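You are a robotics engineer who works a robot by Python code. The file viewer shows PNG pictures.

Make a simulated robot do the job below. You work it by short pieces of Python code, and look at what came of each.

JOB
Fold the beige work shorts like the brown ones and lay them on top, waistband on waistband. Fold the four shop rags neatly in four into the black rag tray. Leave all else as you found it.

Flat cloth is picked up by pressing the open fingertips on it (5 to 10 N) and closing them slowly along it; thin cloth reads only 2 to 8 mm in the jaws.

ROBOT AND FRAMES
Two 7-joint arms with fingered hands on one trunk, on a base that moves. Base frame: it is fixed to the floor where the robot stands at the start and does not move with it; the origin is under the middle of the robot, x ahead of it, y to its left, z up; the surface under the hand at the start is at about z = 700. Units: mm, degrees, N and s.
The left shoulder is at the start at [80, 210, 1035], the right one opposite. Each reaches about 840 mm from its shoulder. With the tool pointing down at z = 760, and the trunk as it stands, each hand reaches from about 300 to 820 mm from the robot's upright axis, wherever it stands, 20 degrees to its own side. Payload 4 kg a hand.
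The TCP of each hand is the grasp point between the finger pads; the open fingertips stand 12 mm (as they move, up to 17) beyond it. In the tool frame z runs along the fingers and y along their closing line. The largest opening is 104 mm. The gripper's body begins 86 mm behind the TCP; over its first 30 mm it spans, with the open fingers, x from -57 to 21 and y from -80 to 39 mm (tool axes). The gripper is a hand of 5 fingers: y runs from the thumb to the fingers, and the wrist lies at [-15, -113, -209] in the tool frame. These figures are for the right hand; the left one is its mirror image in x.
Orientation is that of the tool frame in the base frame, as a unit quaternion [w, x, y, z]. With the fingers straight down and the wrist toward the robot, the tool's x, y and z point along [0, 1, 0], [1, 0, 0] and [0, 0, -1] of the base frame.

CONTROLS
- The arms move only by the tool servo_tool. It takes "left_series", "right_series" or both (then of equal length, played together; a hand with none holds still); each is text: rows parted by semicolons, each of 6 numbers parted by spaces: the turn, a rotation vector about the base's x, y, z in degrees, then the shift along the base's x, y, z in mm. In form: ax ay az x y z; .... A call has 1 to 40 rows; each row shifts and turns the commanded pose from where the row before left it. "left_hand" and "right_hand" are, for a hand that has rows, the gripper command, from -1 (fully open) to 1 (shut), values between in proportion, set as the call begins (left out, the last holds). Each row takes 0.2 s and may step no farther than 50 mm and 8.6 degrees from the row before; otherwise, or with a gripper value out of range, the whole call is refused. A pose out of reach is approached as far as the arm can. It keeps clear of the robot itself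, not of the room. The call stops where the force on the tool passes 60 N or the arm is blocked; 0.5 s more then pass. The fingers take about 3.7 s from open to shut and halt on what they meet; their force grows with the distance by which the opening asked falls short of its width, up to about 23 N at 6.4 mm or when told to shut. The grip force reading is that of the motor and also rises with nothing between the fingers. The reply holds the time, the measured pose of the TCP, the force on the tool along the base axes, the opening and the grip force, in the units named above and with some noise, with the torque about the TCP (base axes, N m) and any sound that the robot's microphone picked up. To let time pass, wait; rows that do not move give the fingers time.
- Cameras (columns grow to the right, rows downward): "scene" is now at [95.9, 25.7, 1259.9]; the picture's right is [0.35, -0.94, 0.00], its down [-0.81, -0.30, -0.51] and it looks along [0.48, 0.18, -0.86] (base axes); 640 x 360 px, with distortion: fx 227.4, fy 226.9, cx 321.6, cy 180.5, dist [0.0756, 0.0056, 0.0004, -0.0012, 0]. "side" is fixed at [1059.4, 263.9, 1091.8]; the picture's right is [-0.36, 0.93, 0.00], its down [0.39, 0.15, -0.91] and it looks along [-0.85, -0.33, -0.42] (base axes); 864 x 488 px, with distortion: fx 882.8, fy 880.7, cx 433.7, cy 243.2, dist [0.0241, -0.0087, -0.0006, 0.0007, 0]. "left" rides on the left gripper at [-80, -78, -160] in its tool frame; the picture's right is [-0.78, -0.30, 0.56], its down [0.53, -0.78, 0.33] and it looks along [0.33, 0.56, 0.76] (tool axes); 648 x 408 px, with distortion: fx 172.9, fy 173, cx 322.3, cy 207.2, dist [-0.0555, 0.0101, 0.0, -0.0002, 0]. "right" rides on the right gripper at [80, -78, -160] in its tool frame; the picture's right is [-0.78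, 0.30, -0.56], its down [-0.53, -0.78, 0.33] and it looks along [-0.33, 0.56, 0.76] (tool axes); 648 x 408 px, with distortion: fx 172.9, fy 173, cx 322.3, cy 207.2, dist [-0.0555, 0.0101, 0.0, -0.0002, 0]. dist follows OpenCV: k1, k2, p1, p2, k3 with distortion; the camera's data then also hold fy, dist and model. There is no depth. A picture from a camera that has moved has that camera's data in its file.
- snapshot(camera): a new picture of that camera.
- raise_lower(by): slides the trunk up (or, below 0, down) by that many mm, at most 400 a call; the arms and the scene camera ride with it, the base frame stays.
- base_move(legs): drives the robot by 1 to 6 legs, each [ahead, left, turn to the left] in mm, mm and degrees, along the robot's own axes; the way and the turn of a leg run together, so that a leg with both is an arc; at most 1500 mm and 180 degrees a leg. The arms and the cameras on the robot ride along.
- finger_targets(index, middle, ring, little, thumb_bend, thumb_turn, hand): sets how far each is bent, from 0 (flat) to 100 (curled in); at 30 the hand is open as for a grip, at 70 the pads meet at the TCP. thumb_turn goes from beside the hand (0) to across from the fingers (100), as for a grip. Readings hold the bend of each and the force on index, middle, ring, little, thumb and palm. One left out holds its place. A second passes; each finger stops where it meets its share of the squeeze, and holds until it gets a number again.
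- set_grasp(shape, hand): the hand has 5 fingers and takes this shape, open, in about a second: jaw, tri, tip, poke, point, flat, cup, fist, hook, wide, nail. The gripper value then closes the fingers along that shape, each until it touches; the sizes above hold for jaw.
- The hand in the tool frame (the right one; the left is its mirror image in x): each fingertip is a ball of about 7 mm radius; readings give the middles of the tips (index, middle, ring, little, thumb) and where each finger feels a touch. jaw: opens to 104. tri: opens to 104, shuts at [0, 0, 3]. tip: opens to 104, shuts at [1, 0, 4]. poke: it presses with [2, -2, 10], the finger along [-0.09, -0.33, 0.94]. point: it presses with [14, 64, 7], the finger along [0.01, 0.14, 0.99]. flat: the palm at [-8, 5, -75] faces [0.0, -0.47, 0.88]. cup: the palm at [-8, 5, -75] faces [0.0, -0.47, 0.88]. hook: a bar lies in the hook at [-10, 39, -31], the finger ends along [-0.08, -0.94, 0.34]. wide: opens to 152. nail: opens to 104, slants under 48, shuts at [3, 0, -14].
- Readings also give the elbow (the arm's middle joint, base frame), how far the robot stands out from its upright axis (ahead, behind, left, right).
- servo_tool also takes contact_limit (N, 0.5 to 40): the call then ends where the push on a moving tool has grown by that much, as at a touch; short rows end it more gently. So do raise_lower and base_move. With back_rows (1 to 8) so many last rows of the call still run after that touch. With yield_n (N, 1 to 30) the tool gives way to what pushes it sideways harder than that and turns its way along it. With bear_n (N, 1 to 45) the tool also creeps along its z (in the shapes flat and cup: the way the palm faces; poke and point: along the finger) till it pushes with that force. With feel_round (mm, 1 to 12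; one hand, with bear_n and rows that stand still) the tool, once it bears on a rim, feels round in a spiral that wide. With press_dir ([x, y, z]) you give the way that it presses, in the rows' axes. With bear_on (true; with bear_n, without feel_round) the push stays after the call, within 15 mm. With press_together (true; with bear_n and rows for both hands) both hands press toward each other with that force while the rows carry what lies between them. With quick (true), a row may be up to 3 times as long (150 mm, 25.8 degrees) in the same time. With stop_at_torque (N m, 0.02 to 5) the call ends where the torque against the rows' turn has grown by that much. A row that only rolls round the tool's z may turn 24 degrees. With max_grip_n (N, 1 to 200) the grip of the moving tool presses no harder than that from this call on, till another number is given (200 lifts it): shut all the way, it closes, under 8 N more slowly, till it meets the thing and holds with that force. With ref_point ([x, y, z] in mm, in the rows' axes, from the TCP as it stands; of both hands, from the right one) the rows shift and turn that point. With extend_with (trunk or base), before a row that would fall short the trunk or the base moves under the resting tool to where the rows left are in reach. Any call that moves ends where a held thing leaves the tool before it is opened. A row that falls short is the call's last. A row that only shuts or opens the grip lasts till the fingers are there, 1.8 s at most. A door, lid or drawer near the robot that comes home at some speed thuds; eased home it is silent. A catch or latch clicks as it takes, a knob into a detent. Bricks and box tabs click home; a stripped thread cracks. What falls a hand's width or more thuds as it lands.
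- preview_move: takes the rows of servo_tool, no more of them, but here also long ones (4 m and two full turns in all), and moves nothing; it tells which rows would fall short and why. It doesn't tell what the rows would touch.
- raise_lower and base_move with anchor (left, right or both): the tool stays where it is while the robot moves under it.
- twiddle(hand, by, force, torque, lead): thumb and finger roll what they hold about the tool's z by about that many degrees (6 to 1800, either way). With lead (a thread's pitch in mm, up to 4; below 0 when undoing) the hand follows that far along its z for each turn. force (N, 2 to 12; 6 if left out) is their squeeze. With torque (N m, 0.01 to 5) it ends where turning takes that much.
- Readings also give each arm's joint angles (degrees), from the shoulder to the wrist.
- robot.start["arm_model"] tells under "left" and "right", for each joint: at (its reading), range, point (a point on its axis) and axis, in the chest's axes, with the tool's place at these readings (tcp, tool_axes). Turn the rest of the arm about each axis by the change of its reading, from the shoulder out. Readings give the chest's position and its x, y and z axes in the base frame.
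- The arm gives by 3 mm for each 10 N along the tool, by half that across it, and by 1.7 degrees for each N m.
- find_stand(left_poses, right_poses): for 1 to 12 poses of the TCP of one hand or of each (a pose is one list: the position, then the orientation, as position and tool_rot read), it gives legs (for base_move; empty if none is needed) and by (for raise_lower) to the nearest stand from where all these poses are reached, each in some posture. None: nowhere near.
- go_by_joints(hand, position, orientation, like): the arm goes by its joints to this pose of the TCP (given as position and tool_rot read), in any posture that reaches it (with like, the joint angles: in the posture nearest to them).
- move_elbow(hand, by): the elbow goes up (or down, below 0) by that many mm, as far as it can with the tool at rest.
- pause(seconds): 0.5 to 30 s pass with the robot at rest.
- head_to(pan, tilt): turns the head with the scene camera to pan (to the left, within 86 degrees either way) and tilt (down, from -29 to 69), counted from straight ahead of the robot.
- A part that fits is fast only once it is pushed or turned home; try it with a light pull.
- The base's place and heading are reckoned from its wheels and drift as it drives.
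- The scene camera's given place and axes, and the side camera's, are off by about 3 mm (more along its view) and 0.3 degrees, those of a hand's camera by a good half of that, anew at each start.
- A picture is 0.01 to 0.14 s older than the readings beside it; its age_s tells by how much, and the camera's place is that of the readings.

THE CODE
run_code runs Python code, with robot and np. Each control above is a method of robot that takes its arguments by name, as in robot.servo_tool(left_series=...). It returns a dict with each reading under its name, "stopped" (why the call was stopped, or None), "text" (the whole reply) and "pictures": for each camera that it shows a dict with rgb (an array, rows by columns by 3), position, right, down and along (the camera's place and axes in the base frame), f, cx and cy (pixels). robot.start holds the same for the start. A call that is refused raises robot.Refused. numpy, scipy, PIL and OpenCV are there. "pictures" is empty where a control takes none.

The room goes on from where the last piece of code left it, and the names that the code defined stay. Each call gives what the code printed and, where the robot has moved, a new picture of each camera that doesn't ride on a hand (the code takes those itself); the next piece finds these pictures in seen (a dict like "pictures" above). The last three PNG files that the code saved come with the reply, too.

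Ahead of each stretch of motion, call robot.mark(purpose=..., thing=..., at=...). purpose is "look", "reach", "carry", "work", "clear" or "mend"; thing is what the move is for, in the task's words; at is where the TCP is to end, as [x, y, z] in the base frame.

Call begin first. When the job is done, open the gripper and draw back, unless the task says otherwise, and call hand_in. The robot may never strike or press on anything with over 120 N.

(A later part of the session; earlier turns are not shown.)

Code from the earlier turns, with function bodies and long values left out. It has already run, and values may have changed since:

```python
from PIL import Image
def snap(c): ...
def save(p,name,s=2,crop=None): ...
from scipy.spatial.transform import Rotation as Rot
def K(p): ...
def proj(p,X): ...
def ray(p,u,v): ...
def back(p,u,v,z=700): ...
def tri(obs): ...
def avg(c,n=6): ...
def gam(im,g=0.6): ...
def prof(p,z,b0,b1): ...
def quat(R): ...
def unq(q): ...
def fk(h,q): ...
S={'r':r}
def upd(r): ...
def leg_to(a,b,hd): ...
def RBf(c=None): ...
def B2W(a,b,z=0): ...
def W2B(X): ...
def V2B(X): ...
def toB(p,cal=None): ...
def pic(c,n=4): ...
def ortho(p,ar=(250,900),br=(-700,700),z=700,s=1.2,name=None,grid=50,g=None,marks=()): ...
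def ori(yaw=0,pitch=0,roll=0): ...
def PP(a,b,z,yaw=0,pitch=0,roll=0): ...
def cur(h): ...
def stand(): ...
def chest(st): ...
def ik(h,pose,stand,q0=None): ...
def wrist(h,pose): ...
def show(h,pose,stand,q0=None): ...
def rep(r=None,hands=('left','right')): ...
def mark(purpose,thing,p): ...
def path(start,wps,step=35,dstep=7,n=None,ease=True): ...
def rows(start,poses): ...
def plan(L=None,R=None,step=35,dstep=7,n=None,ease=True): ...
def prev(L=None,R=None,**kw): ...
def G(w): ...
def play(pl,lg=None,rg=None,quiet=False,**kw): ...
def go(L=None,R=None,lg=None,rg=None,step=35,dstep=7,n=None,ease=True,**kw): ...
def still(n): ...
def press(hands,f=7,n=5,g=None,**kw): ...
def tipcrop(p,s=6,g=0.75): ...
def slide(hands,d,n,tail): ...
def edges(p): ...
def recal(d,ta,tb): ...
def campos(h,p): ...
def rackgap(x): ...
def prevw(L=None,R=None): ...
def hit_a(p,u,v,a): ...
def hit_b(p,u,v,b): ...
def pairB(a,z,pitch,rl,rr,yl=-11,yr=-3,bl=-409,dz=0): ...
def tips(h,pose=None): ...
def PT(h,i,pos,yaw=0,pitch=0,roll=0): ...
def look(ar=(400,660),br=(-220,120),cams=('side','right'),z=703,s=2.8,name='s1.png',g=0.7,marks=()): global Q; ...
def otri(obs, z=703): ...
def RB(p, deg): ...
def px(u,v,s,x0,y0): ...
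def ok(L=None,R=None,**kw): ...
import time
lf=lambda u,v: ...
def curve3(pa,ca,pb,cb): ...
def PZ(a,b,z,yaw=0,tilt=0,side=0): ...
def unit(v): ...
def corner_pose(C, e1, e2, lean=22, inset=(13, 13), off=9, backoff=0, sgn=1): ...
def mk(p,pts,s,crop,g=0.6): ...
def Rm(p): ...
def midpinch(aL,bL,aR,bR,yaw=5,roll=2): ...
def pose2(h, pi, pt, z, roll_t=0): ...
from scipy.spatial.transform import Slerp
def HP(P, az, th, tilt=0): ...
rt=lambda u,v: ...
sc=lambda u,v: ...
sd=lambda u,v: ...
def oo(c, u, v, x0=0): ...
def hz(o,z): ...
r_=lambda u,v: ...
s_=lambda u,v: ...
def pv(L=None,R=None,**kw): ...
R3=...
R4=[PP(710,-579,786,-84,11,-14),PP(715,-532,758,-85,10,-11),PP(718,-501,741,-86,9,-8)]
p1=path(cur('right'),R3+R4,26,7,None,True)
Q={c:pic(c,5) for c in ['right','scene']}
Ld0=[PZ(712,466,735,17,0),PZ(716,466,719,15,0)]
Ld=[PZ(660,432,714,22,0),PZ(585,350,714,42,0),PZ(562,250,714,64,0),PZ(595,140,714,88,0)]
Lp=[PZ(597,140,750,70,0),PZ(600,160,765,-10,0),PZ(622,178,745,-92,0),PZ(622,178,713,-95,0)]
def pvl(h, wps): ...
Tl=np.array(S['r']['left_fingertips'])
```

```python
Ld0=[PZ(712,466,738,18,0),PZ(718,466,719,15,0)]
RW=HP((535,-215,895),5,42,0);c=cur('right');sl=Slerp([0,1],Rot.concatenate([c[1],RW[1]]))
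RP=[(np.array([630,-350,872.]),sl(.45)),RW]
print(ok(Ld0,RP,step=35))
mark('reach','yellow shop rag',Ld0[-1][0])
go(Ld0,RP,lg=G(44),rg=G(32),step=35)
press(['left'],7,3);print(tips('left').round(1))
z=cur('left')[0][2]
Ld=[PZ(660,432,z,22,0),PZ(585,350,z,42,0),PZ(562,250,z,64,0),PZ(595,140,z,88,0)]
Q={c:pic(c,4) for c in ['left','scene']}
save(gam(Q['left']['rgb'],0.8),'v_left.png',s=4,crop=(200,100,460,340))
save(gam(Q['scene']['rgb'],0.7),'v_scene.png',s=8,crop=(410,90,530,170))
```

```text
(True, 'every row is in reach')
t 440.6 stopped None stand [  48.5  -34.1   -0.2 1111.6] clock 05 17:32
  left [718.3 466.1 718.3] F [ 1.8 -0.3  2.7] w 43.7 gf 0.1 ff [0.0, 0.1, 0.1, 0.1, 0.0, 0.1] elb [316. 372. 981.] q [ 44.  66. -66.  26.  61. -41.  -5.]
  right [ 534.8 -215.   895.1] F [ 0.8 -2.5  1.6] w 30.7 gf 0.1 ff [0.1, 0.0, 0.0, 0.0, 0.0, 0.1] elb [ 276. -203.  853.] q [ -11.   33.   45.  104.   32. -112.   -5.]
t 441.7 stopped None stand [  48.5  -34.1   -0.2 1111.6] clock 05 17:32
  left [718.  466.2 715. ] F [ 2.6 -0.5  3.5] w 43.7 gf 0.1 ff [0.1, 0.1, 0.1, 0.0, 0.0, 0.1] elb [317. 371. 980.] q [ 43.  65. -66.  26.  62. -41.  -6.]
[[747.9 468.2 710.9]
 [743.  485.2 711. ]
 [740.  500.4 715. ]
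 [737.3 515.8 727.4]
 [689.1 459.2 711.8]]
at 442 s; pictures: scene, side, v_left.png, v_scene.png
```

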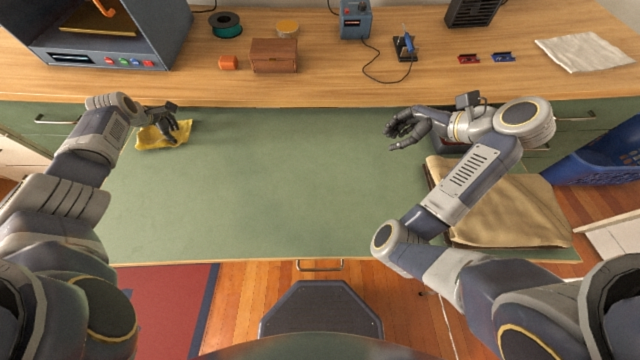

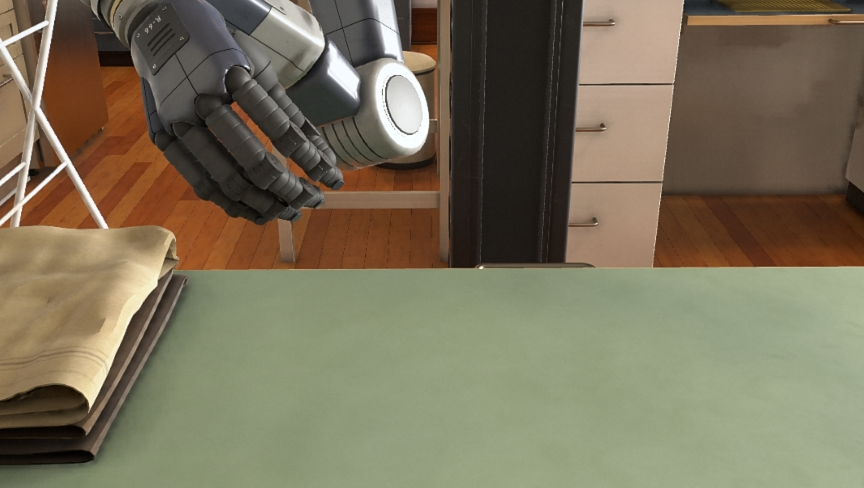

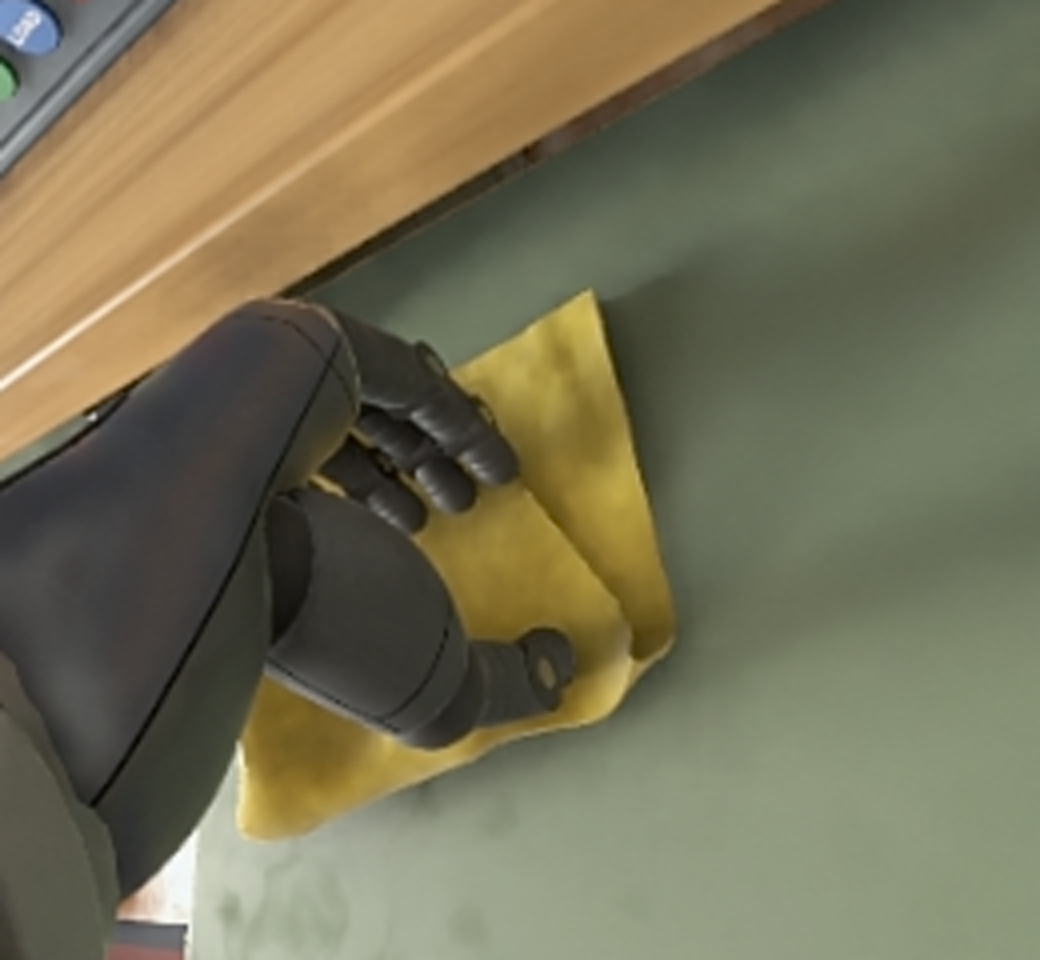

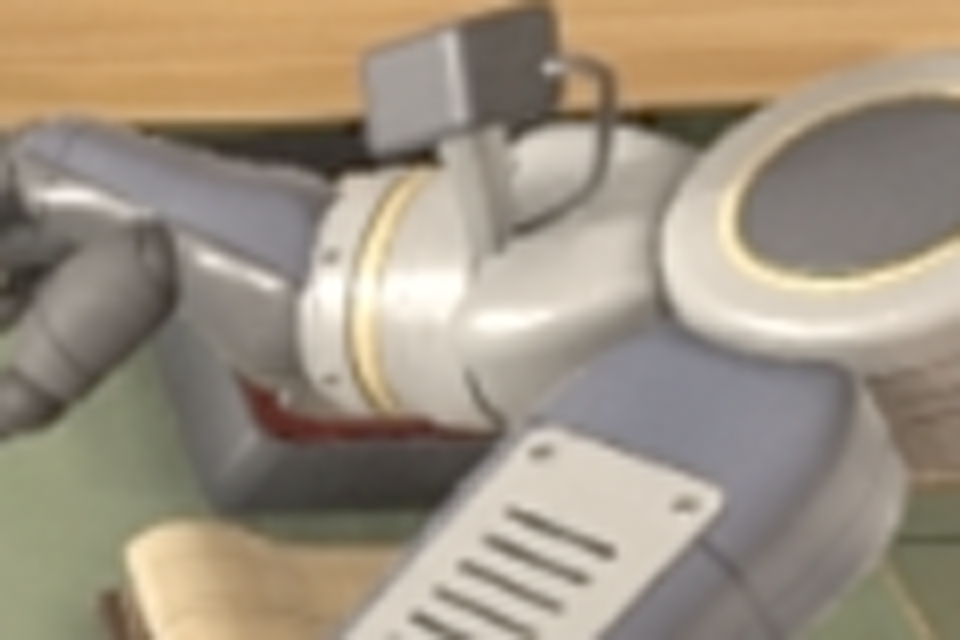

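```python
press(['left'],8,3)
z=cur('left')[0][2]
Ld=[PZ(660,432,z,22,0),PZ(585,350,z,42,0),PZ(562,250,z,64,0),PZ(595,140,z,88,0)]
mark('carry','yellow shop rag, slid out from under the bench',Ld[-1][0])
go(L=Ld,step=22,bear_n=8,press_dir=[0,0,-1])
look(ar=(400,720),br=(40,340),cams=('left','scene'),z=704,s=2.8)
Q['side']=pic('side');save(gam(Q['side']['rgb'],0.9),'v_side.png',s=3,crop=(564,230,864,488))
```

```text
t 442.5 stopped None stand [  48.5  -34.1   -0.2 1111.7] clock 05 17:33
  left [718.2 466.2 713.7] F [ 3.  -0.3  5.2] w 43.7 gf 0.0 ff [0.1, 0.1, 0.0, 0.0, 0.1, 0.0] elb [318. 371. 979.] q [ 43.  65. -66.  26.  62. -40.  -6.]
t 447.1 stopped None stand [  48.5  -34.1   -0.2 1111.6] clock 05 17:33
  left [594.2 139.4 713.2] F [1.  3.6 7.4] w 44.5 gf 0.0 ff [0.0, 0.0, 0.0, 0.0, 0.0, 0.1] elb [341. 213. 899.] q [   7.   47.  -53.   59.    3. -112.  118.]
at 447 s; pictures: scene, side, s1.png, v_side.png
```

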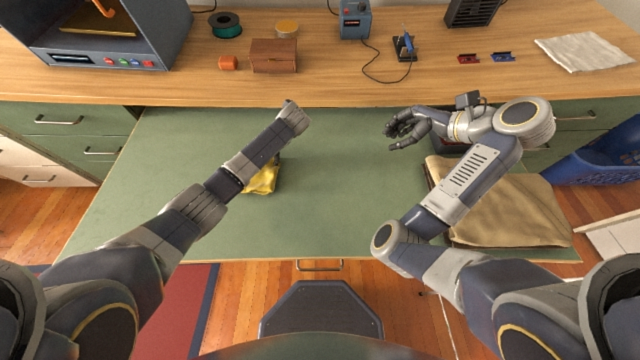

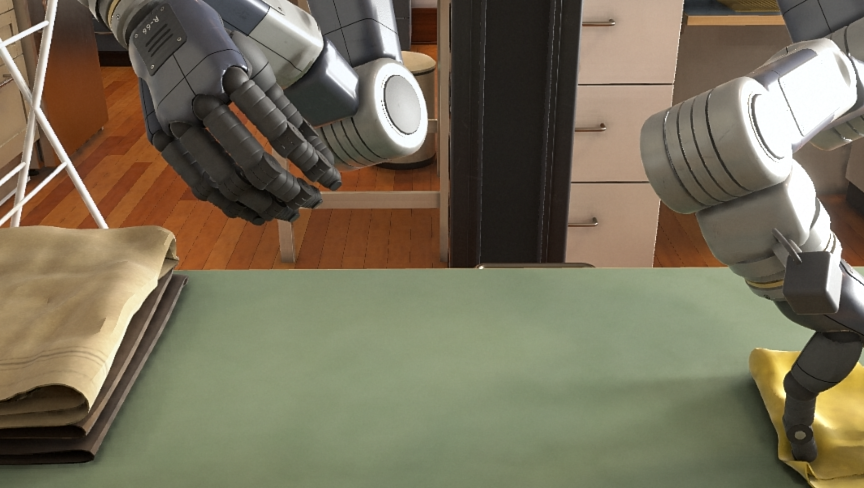

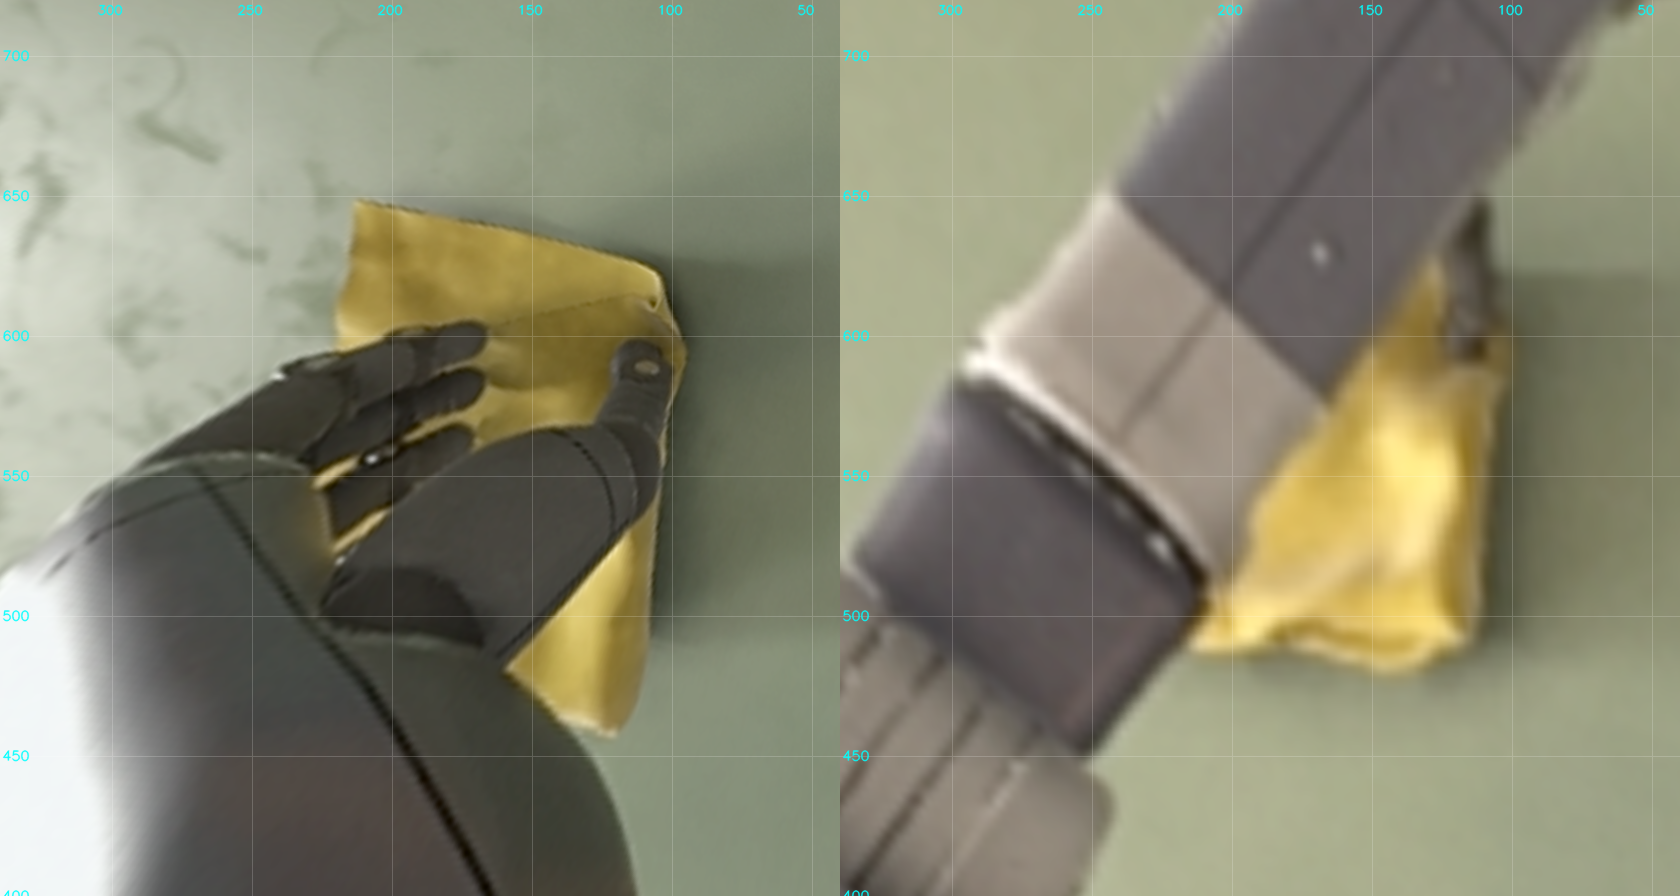

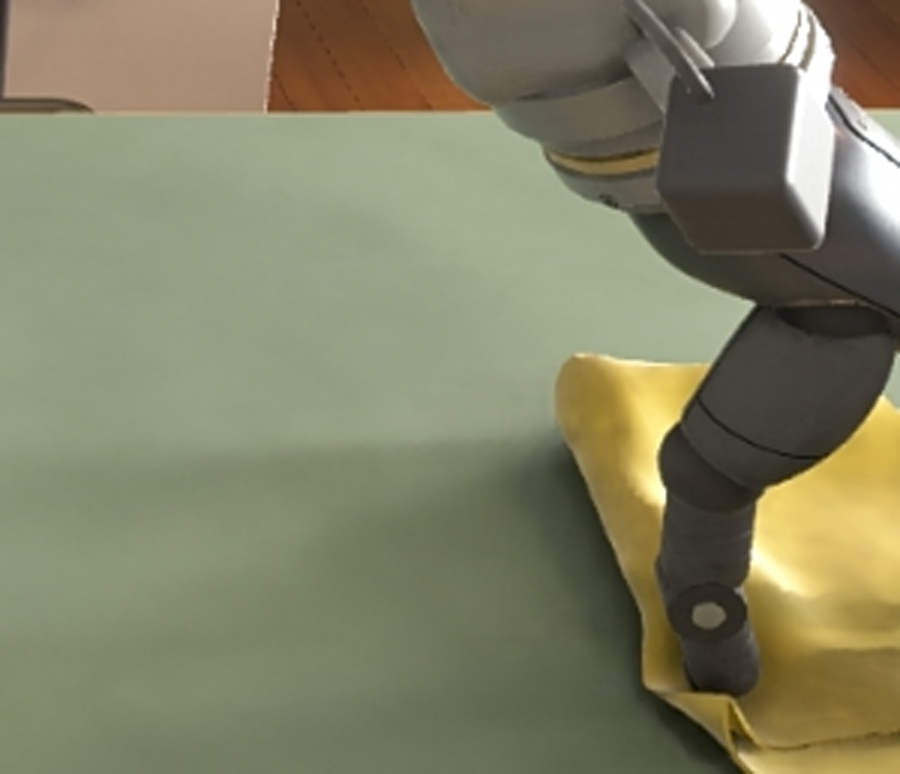

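```python
pw,w,yw=pose2('left',(624.5,149.7),(636,207.7),715.5);print(pw[0].round(1),w,yw)
a,b=pw[0][:2]
Lp=[PZ(595,140,738,82,0),PZ(606,158,762,25,0),PZ(620,172,760,-45,0,1),PZ(a,b,736,yw,0,3)]
print(ok(L=Lp,dstep=8.2))
mark('reach','yellow shop rag, bare corner',(a,b,713))
go(L=Lp,lg=G(w),dstep=8.2)
print(tips('left').round(1))
look(ar=(430,700),br=(60,320),cams=('left','scene'),z=704,s=3.2,marks=[(624.5,149.7),(636,207.7)])
```

```text
[633.2 178.4 715.5] 44.823889704778956 -95.39092259514145
(True, 'every row is in reach')
t 453.5 stopped None stand [  48.5  -34.1   -0.2 1111.8] clock 05 17:33
  left [633.3 179.  733.2] F [-0.   0.2  2.4] w 43.5 gf 0.0 ff [0.1, 0.0, 0.0, 0.1, 0.0, 0.1] elb [349. 329. 972.] q [ 32.  64. -67.  39.  93. -83. -97.]
[[625.3 150.1 729.5]
 [641.5 148.5 729.5]
 [657.9 146.6 734.3]
 [672.7 143.1 746.9]
 [636.3 208.7 729.7]]
at 453 s; pictures: scene, side, s1.png
```

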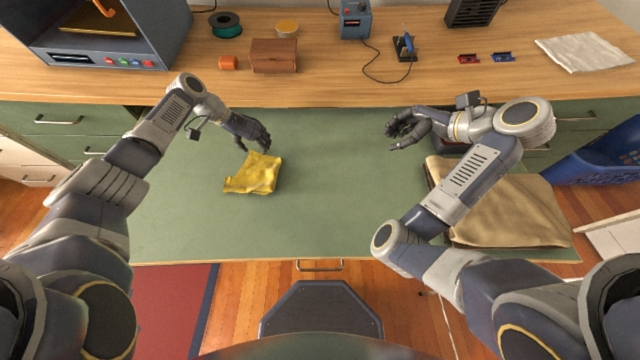

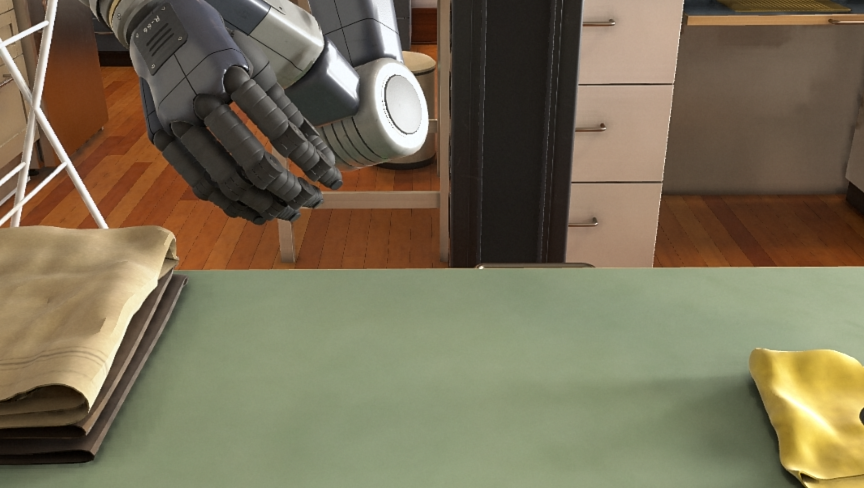

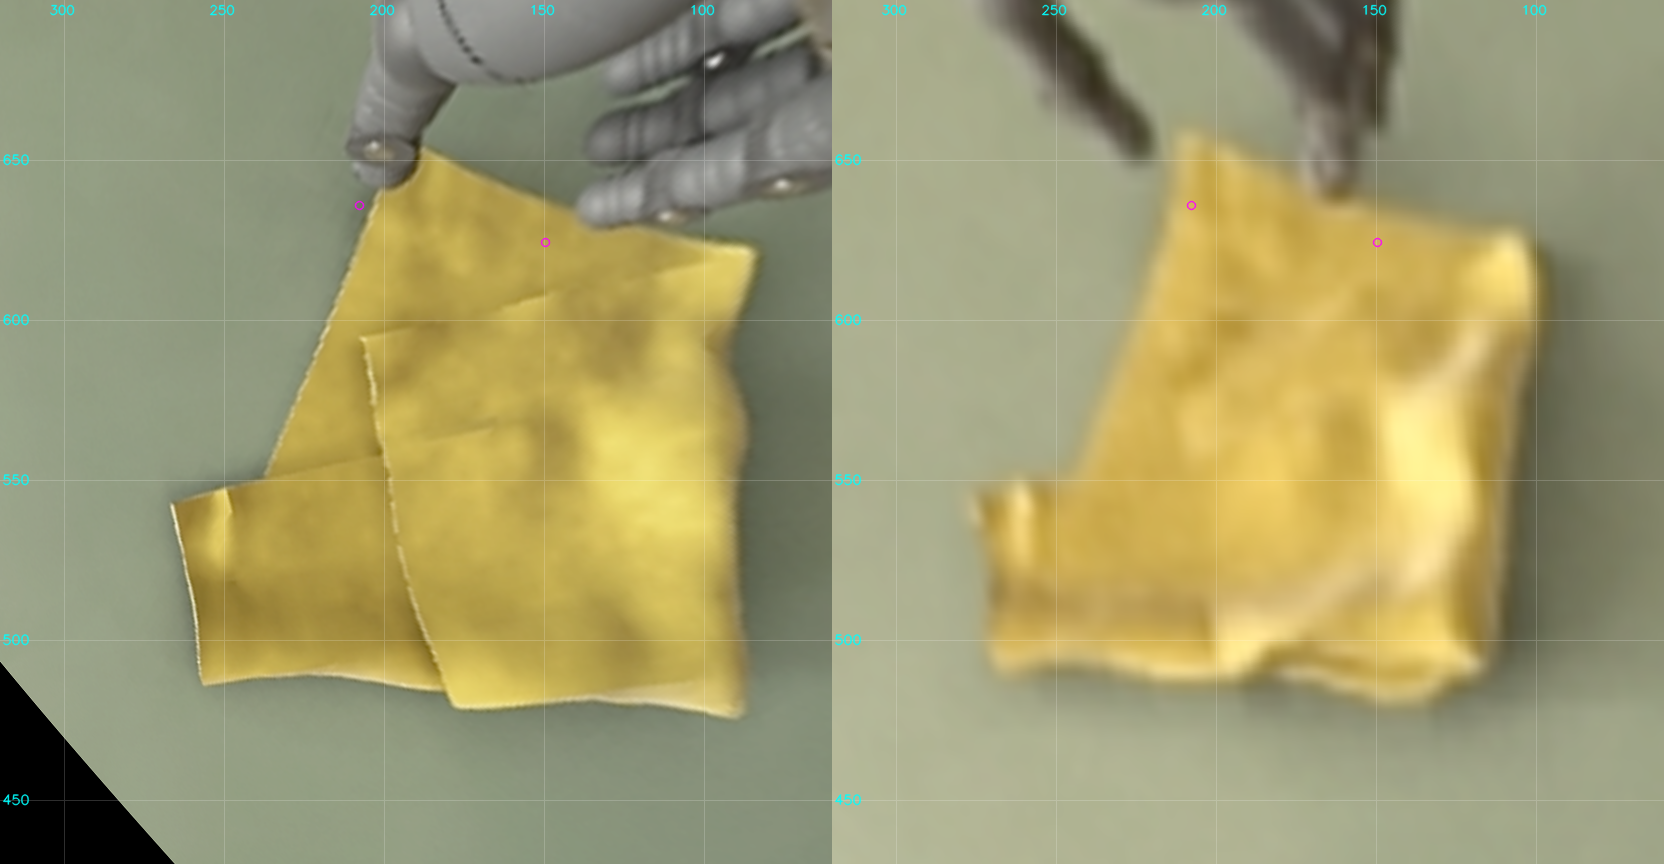

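```python
save(gam(Q['left']['rgb'],0.9),'v_left.png',s=7,crop=(280,190,430,330))
for l,s in [((657.5,194),(659,211-7)),((640,200),(640,214-7)),((600,217),(600,224-7)),((635,143),(637,155-7)),((595,207),(597,215-7))]:
    print(otri([(Q['left'],l),(Q['scene'],s)],z=704))
print(Q['left']['position'],Q['scene']['position'])
```

```text
(array([649.6, 199.1, 716.9]), array([0.7, 0.7]))
(array([634.8, 203.5, 712.6]), array([1.2, 1.2]))
(array([600., 217., 704.]), array([0., 0.]))
(array([632.7, 146.4, 709.4]), array([0.1, 0.1]))
(array([594.9, 207.3, 706.2]), array([0.5, 0.5]))
[553.9 263.  891.2] [ 152.4  -35.1 1337.3]
at 453 s; pictures: v_left.png
```

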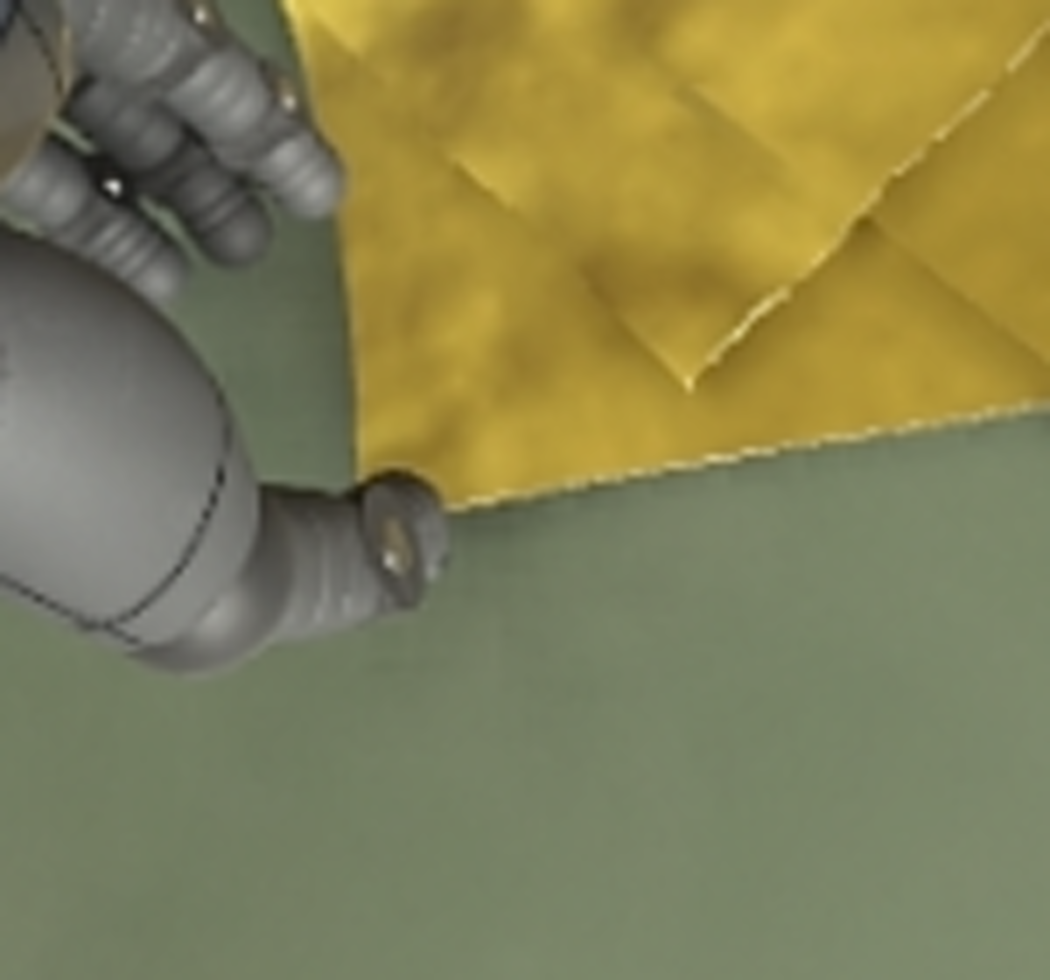

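```python
pw,w,yw=pose2('left',(624.5,136.5),(639,193),715.5);print(pw[0].round(1),w,yw)
a,b=pw[0][:2]
mark('reach','yellow shop rag, bare corner',(a,b,713))
go(L=[PZ(a,b,728,yw,0,3),PZ(a,b,715.5,yw,0,3)],n=4)
press(['left'],8,3);print(tips('left').round(1))
p=pic('left',3);save(gam(p['rgb'],0.9),'v_left.png',s=7,crop=(280,190,430,330))
```

```text
[634.7 164.3 715.5] 44.02154772151463 -98.48962974858478
t 454.7 stopped None stand [  48.5  -34.1   -0.2 1111.7] clock 05 17:34
  left [634.6 164.8 715.5] F [1.7 0.5 3.5] w 43.5 gf 0.0 ff [0.0, 0.1, 0.0, 0.0, 0.1, 0.1] elb [359. 315. 973.] q [  28.   64.  -69.   34.   96.  -82. -102.]
t 455.7 stopped None stand [  48.5  -34.1   -0.2 1111.7] clock 05 17:34
  left [634.8 164.8 713.2] F [1.1 0.9 5.3] w 43.5 gf 0.1 ff [0.0, 0.0, 0.0, 0.0, 0.1, 0.0] elb [359. 313. 972.] q [  28.   64.  -68.   33.   96.  -82. -102.]
[[624.9 136.4 709.7]
 [641.  133.8 709.8]
 [657.2 130.9 714.6]
 [671.8 126.6 727.2]
 [639.6 194.3 709.5]]
at 456 s; pictures: scene, side, v_left.png
```

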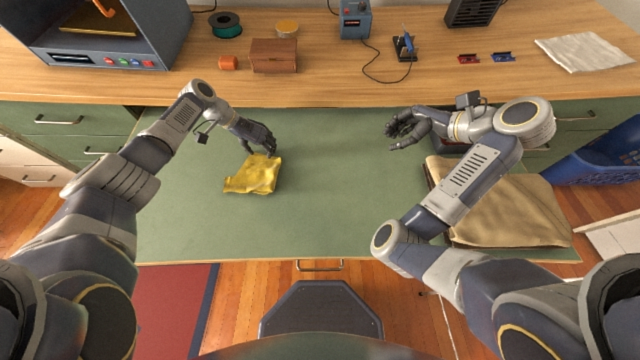

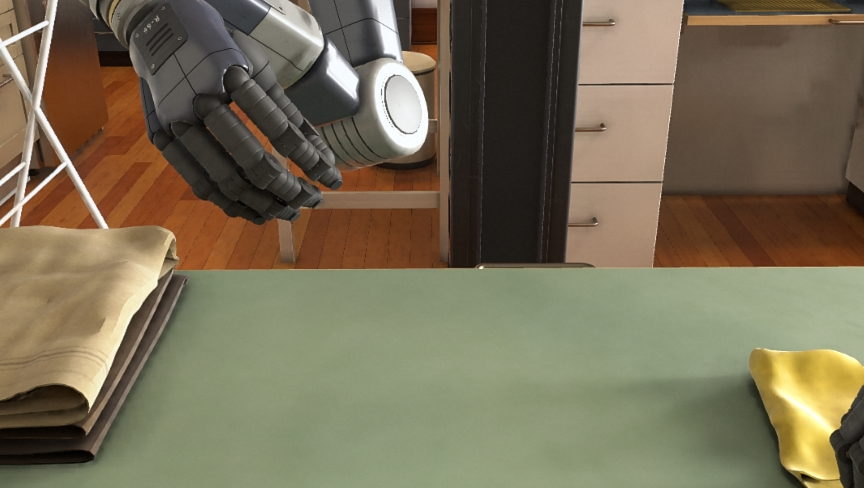

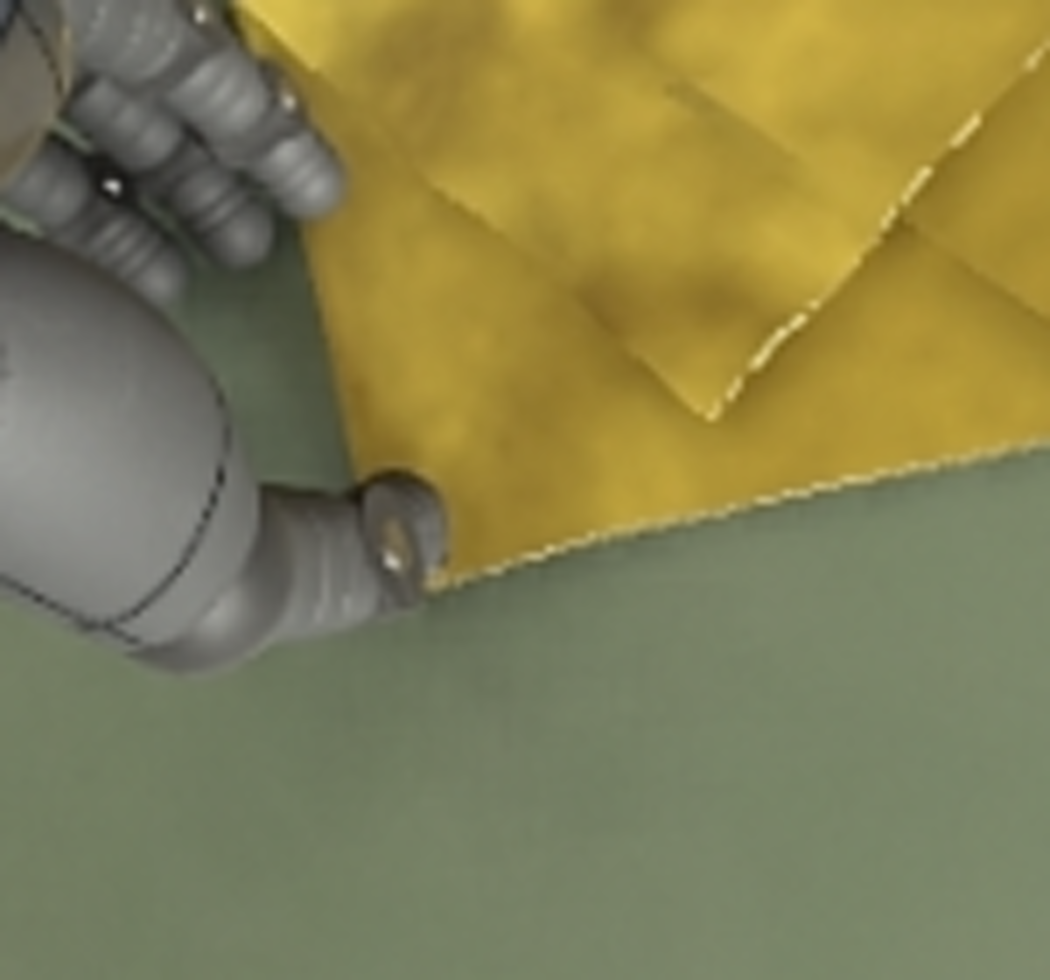

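```python
press(['left'],9,2)
press(['left'],9,3,g=1)
p=pic('left',3);save(gam(p['rgb'],0.9),'v_left.png',s=7,crop=(280,190,430,330))
```

```text
t 456.6 stopped None stand [  48.5  -34.1   -0.2 1111.7] clock 05 17:34
  left [634.8 164.4 712.8] F [1.5 0.3 8.4] w 44.9 gf 0.1 ff [0.1, 0.0, 0.1, 0.0, 0.0, 0.1] elb [360. 312. 972.] q [  28.   64.  -68.   33.   96.  -82. -103.]
t 460.0 stopped None stand [  48.6  -34.2   -0.2 1111.7] clock 05 17:34
  left [635.9 164.8 713.4] F [ 1.5  0.9 10.5] w 0.0 gf 23.2 ff [0.0, 0.1, 0.1, 0.0, 0.1, 0.0] elb [360. 312. 972.] q [  28.   64.  -68.   33.   96.  -82. -103.]
at 460 s; pictures: scene, side, v_left.png
```

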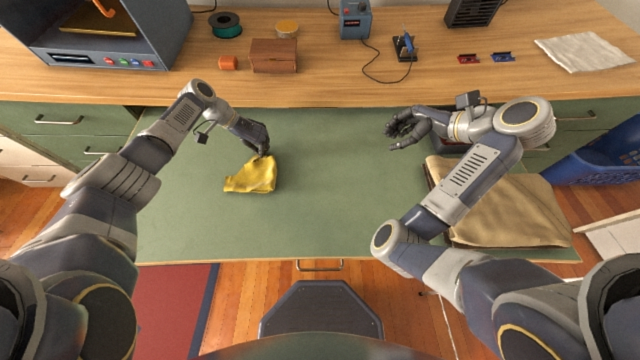

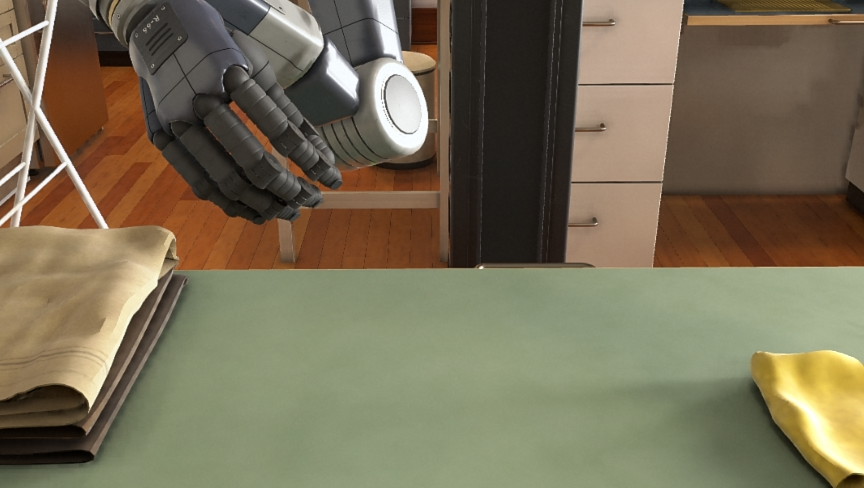

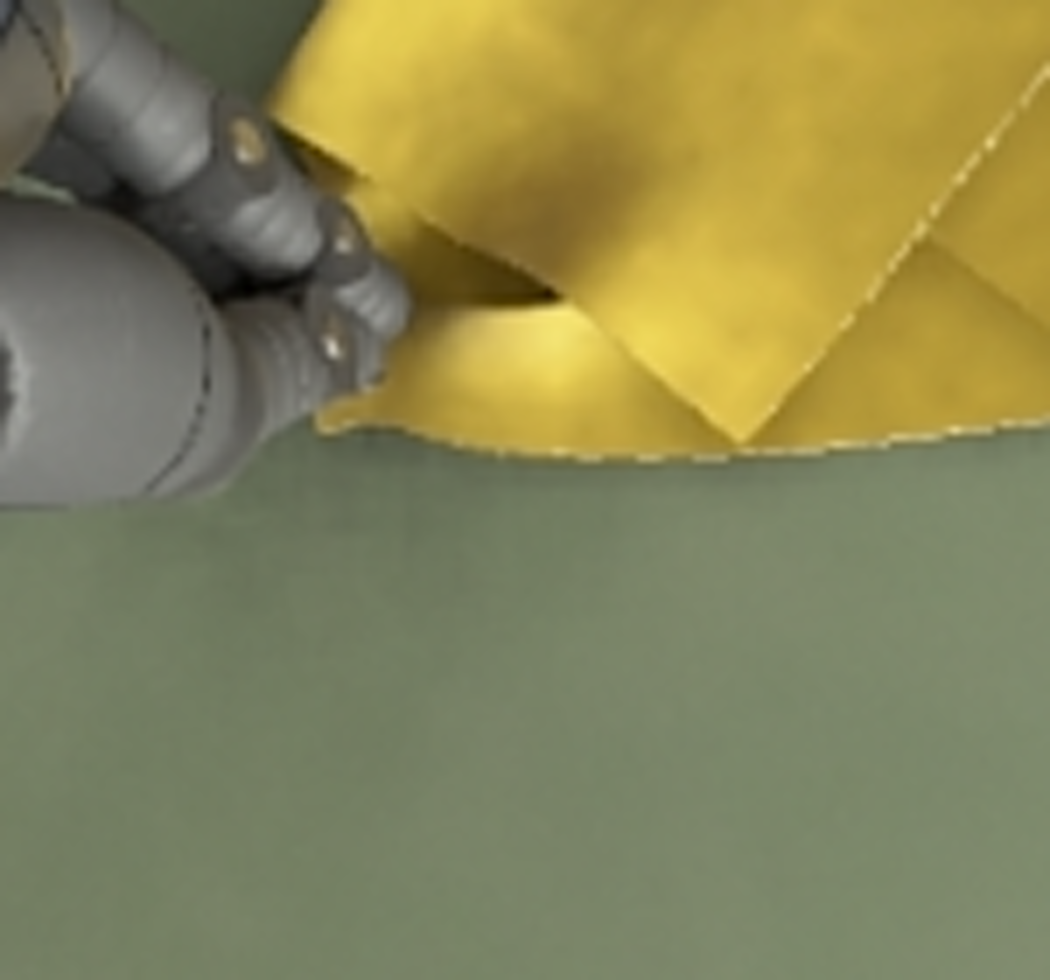

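```python
LP=[PZ(630,163,745,-98,3,2),PZ(595,140,840,-99,15),PZ(550,70,955,-101,28),PZ(525,15,1016,-102,35)]
RP=[HP((505,-140,890),-5,45,0)]
print(ok(LP,RP,step=26))
mark('carry','yellow shop rag, lifted to hang open',LP[-1][0])
go(LP,RP,step=26)
time.sleep(2)
```

```text
(True, 'every row is in reach')
t 463.9 stopped None stand [  48.5  -34.1   -0.2 1111.3] clock 05 17:35
  left [ 523.8   14.6 1013.1] F [-0.6  0.7  1.2] w 0.0 gf 2.6 ff [0.0, 0.1, 0.0, 0.0, 0.0, 0.0] elb [345. 339. 978.] q [ 35.  66. -52.  76. 121. -88. -61.]
  right [ 504.6 -139.5  889.6] F [-0.2 -2.6  1.5] w 30.7 gf 0.1 ff [0.0, 0.0, 0.1, 0.0, 0.0, 0.1] elb [ 181. -197.  819.] q [-32.  16.  46. 120.  32. -94.  17.]
at 464 s; pictures: scene, side
```

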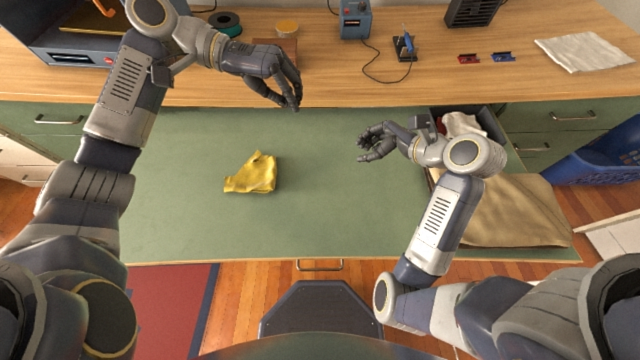

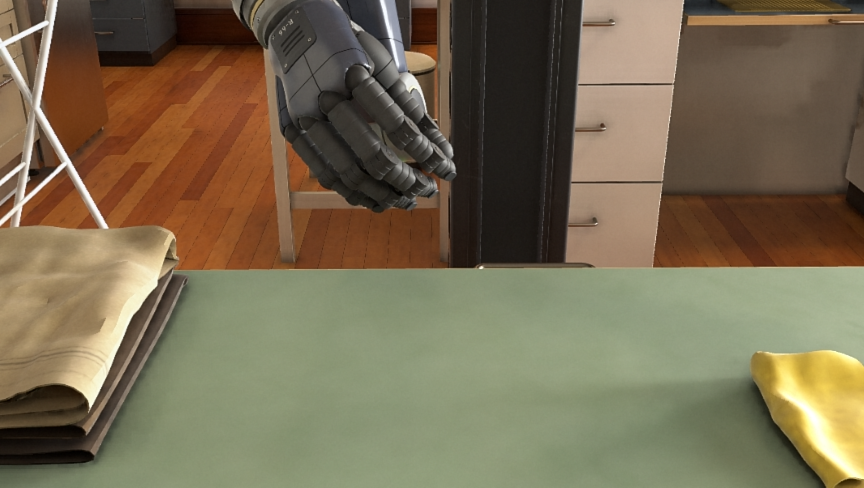

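```python
time.sleep(2)
Q={c:pic(c,4) for c in ['side','right','scene','left']}
save(gam(Q['right']['rgb'],0.8),'v_right.png',s=4.5,crop=(130,130,380,340))
save(gam(Q['side']['rgb'],0.9),'v_side.png',s=2.4,crop=(420,0,800,440))
save(gam(Q['scene']['rgb'],0.9),'v_scene.png',s=8,crop=(260,90,390,210))
```

```text
at 464 s; pictures: v_right.png, v_side.png, v_scene.png
```

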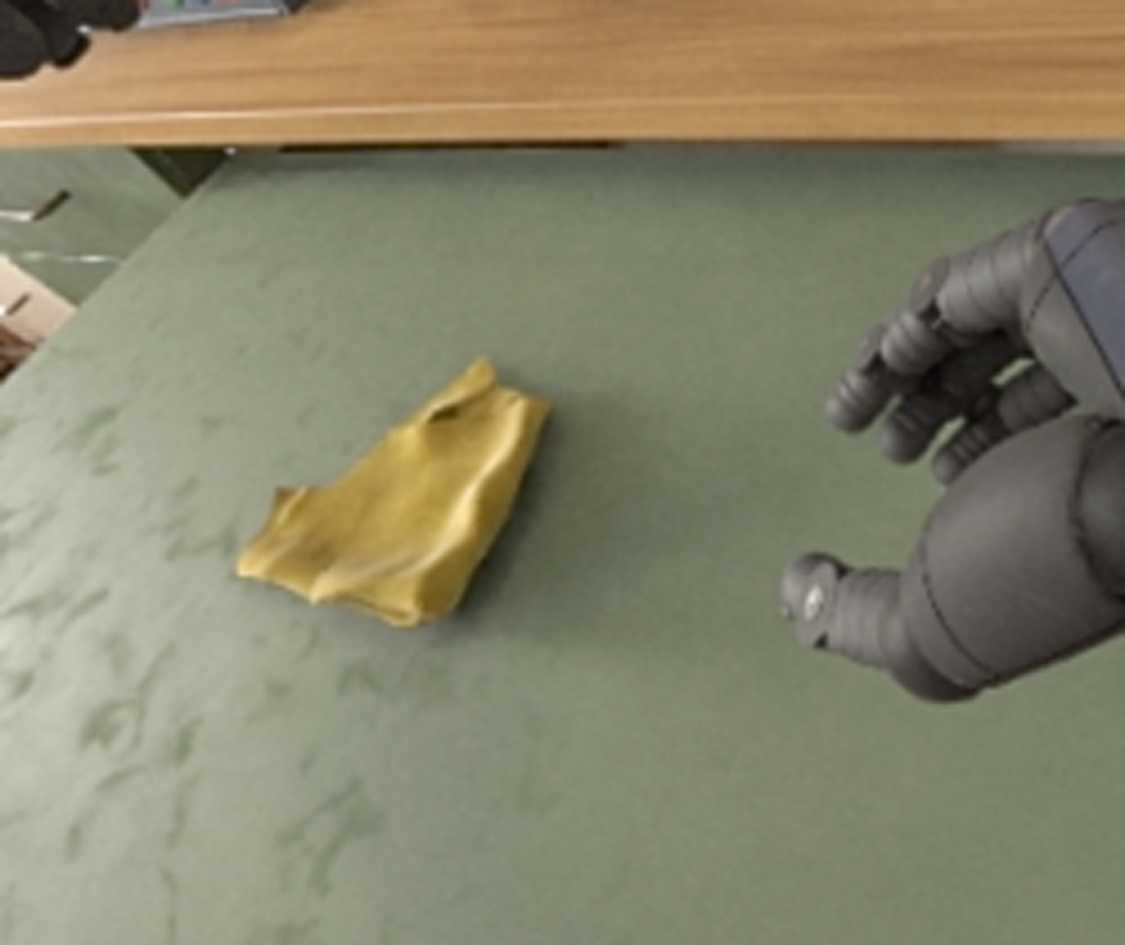

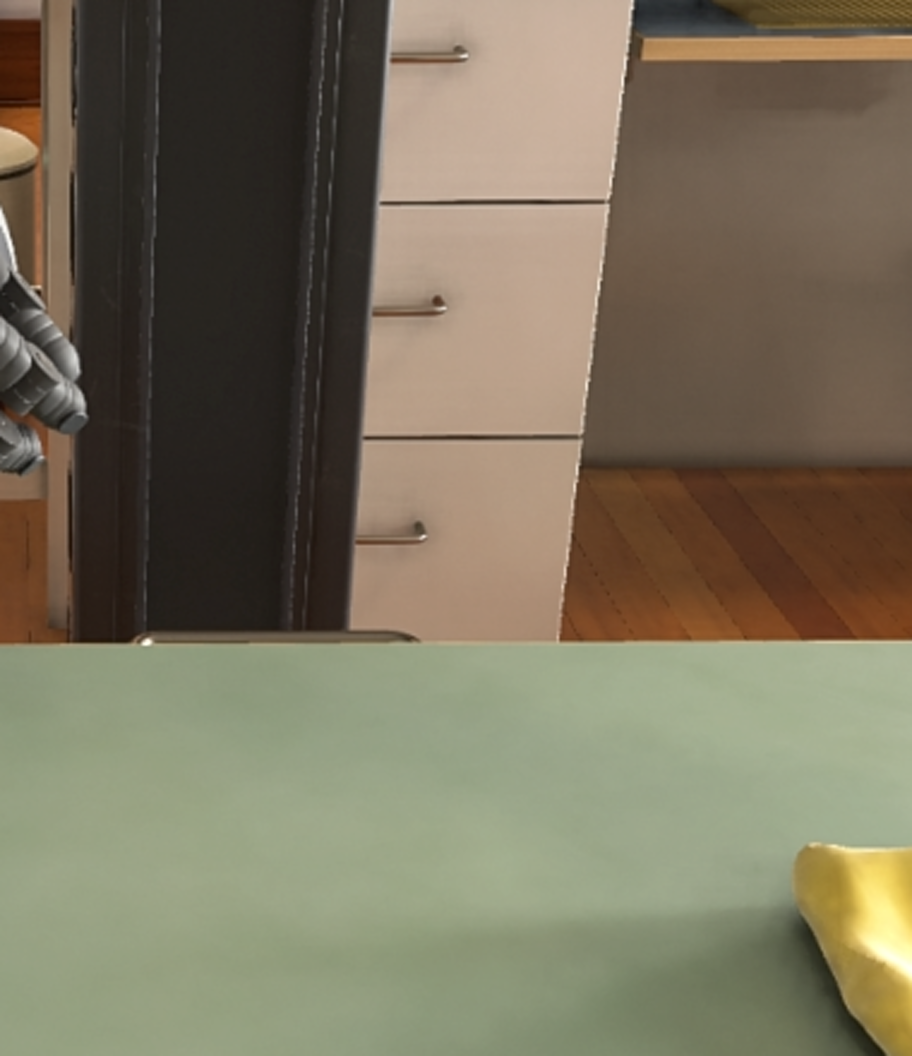

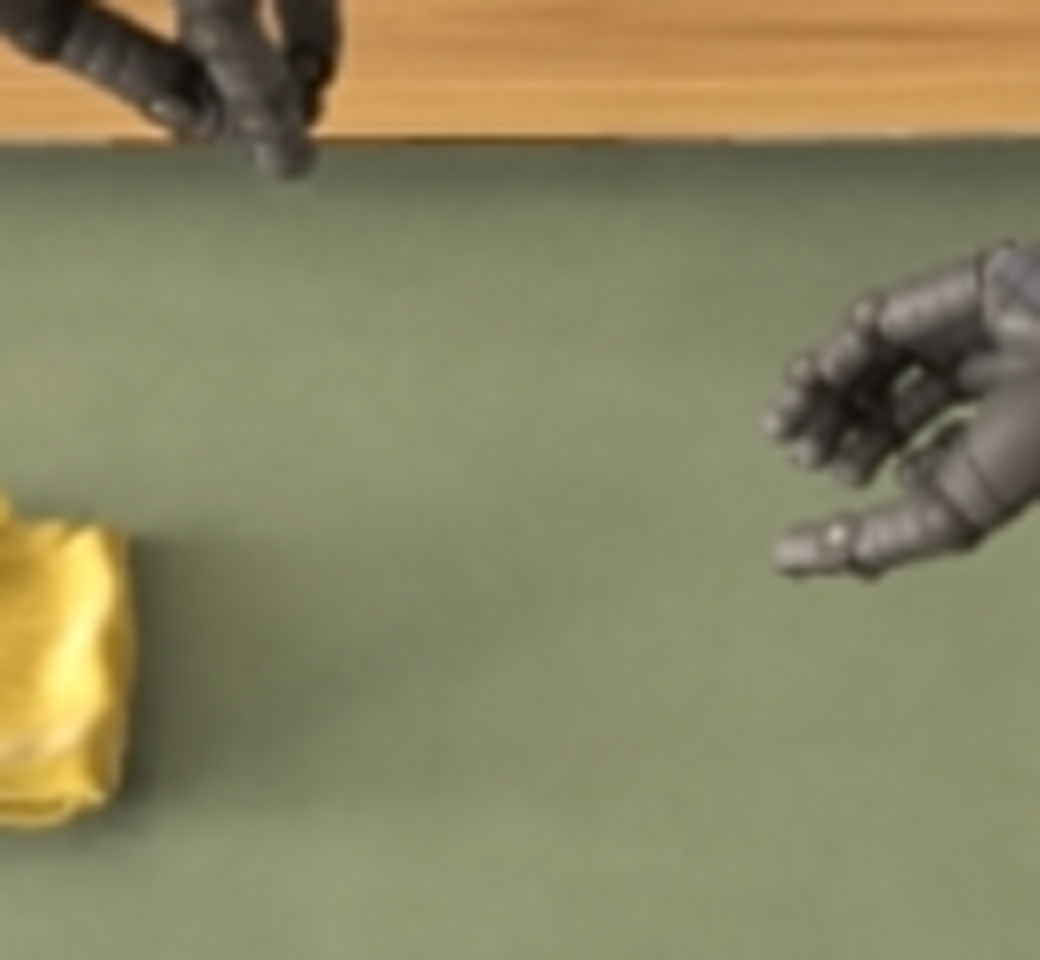

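```python
Q={c:pic(c,8) for c in ['right','scene','left']}
Image.fromarray(np.hstack([ortho(Q[c],ar=(460,690),br=(80,290),z=704,s=4,g=0.8) for c in ['scene','right']])).save('s1.png')
save(gam(Q['left']['rgb'],0.8),'v_left.png',s=2)
save(gam(Q['scene']['rgb'],0.7),'v_scene.png',s=8,crop=(410,90,530,170))
```

```text
at 464 s; pictures: s1.png, v_left.png, v_scene.png
```

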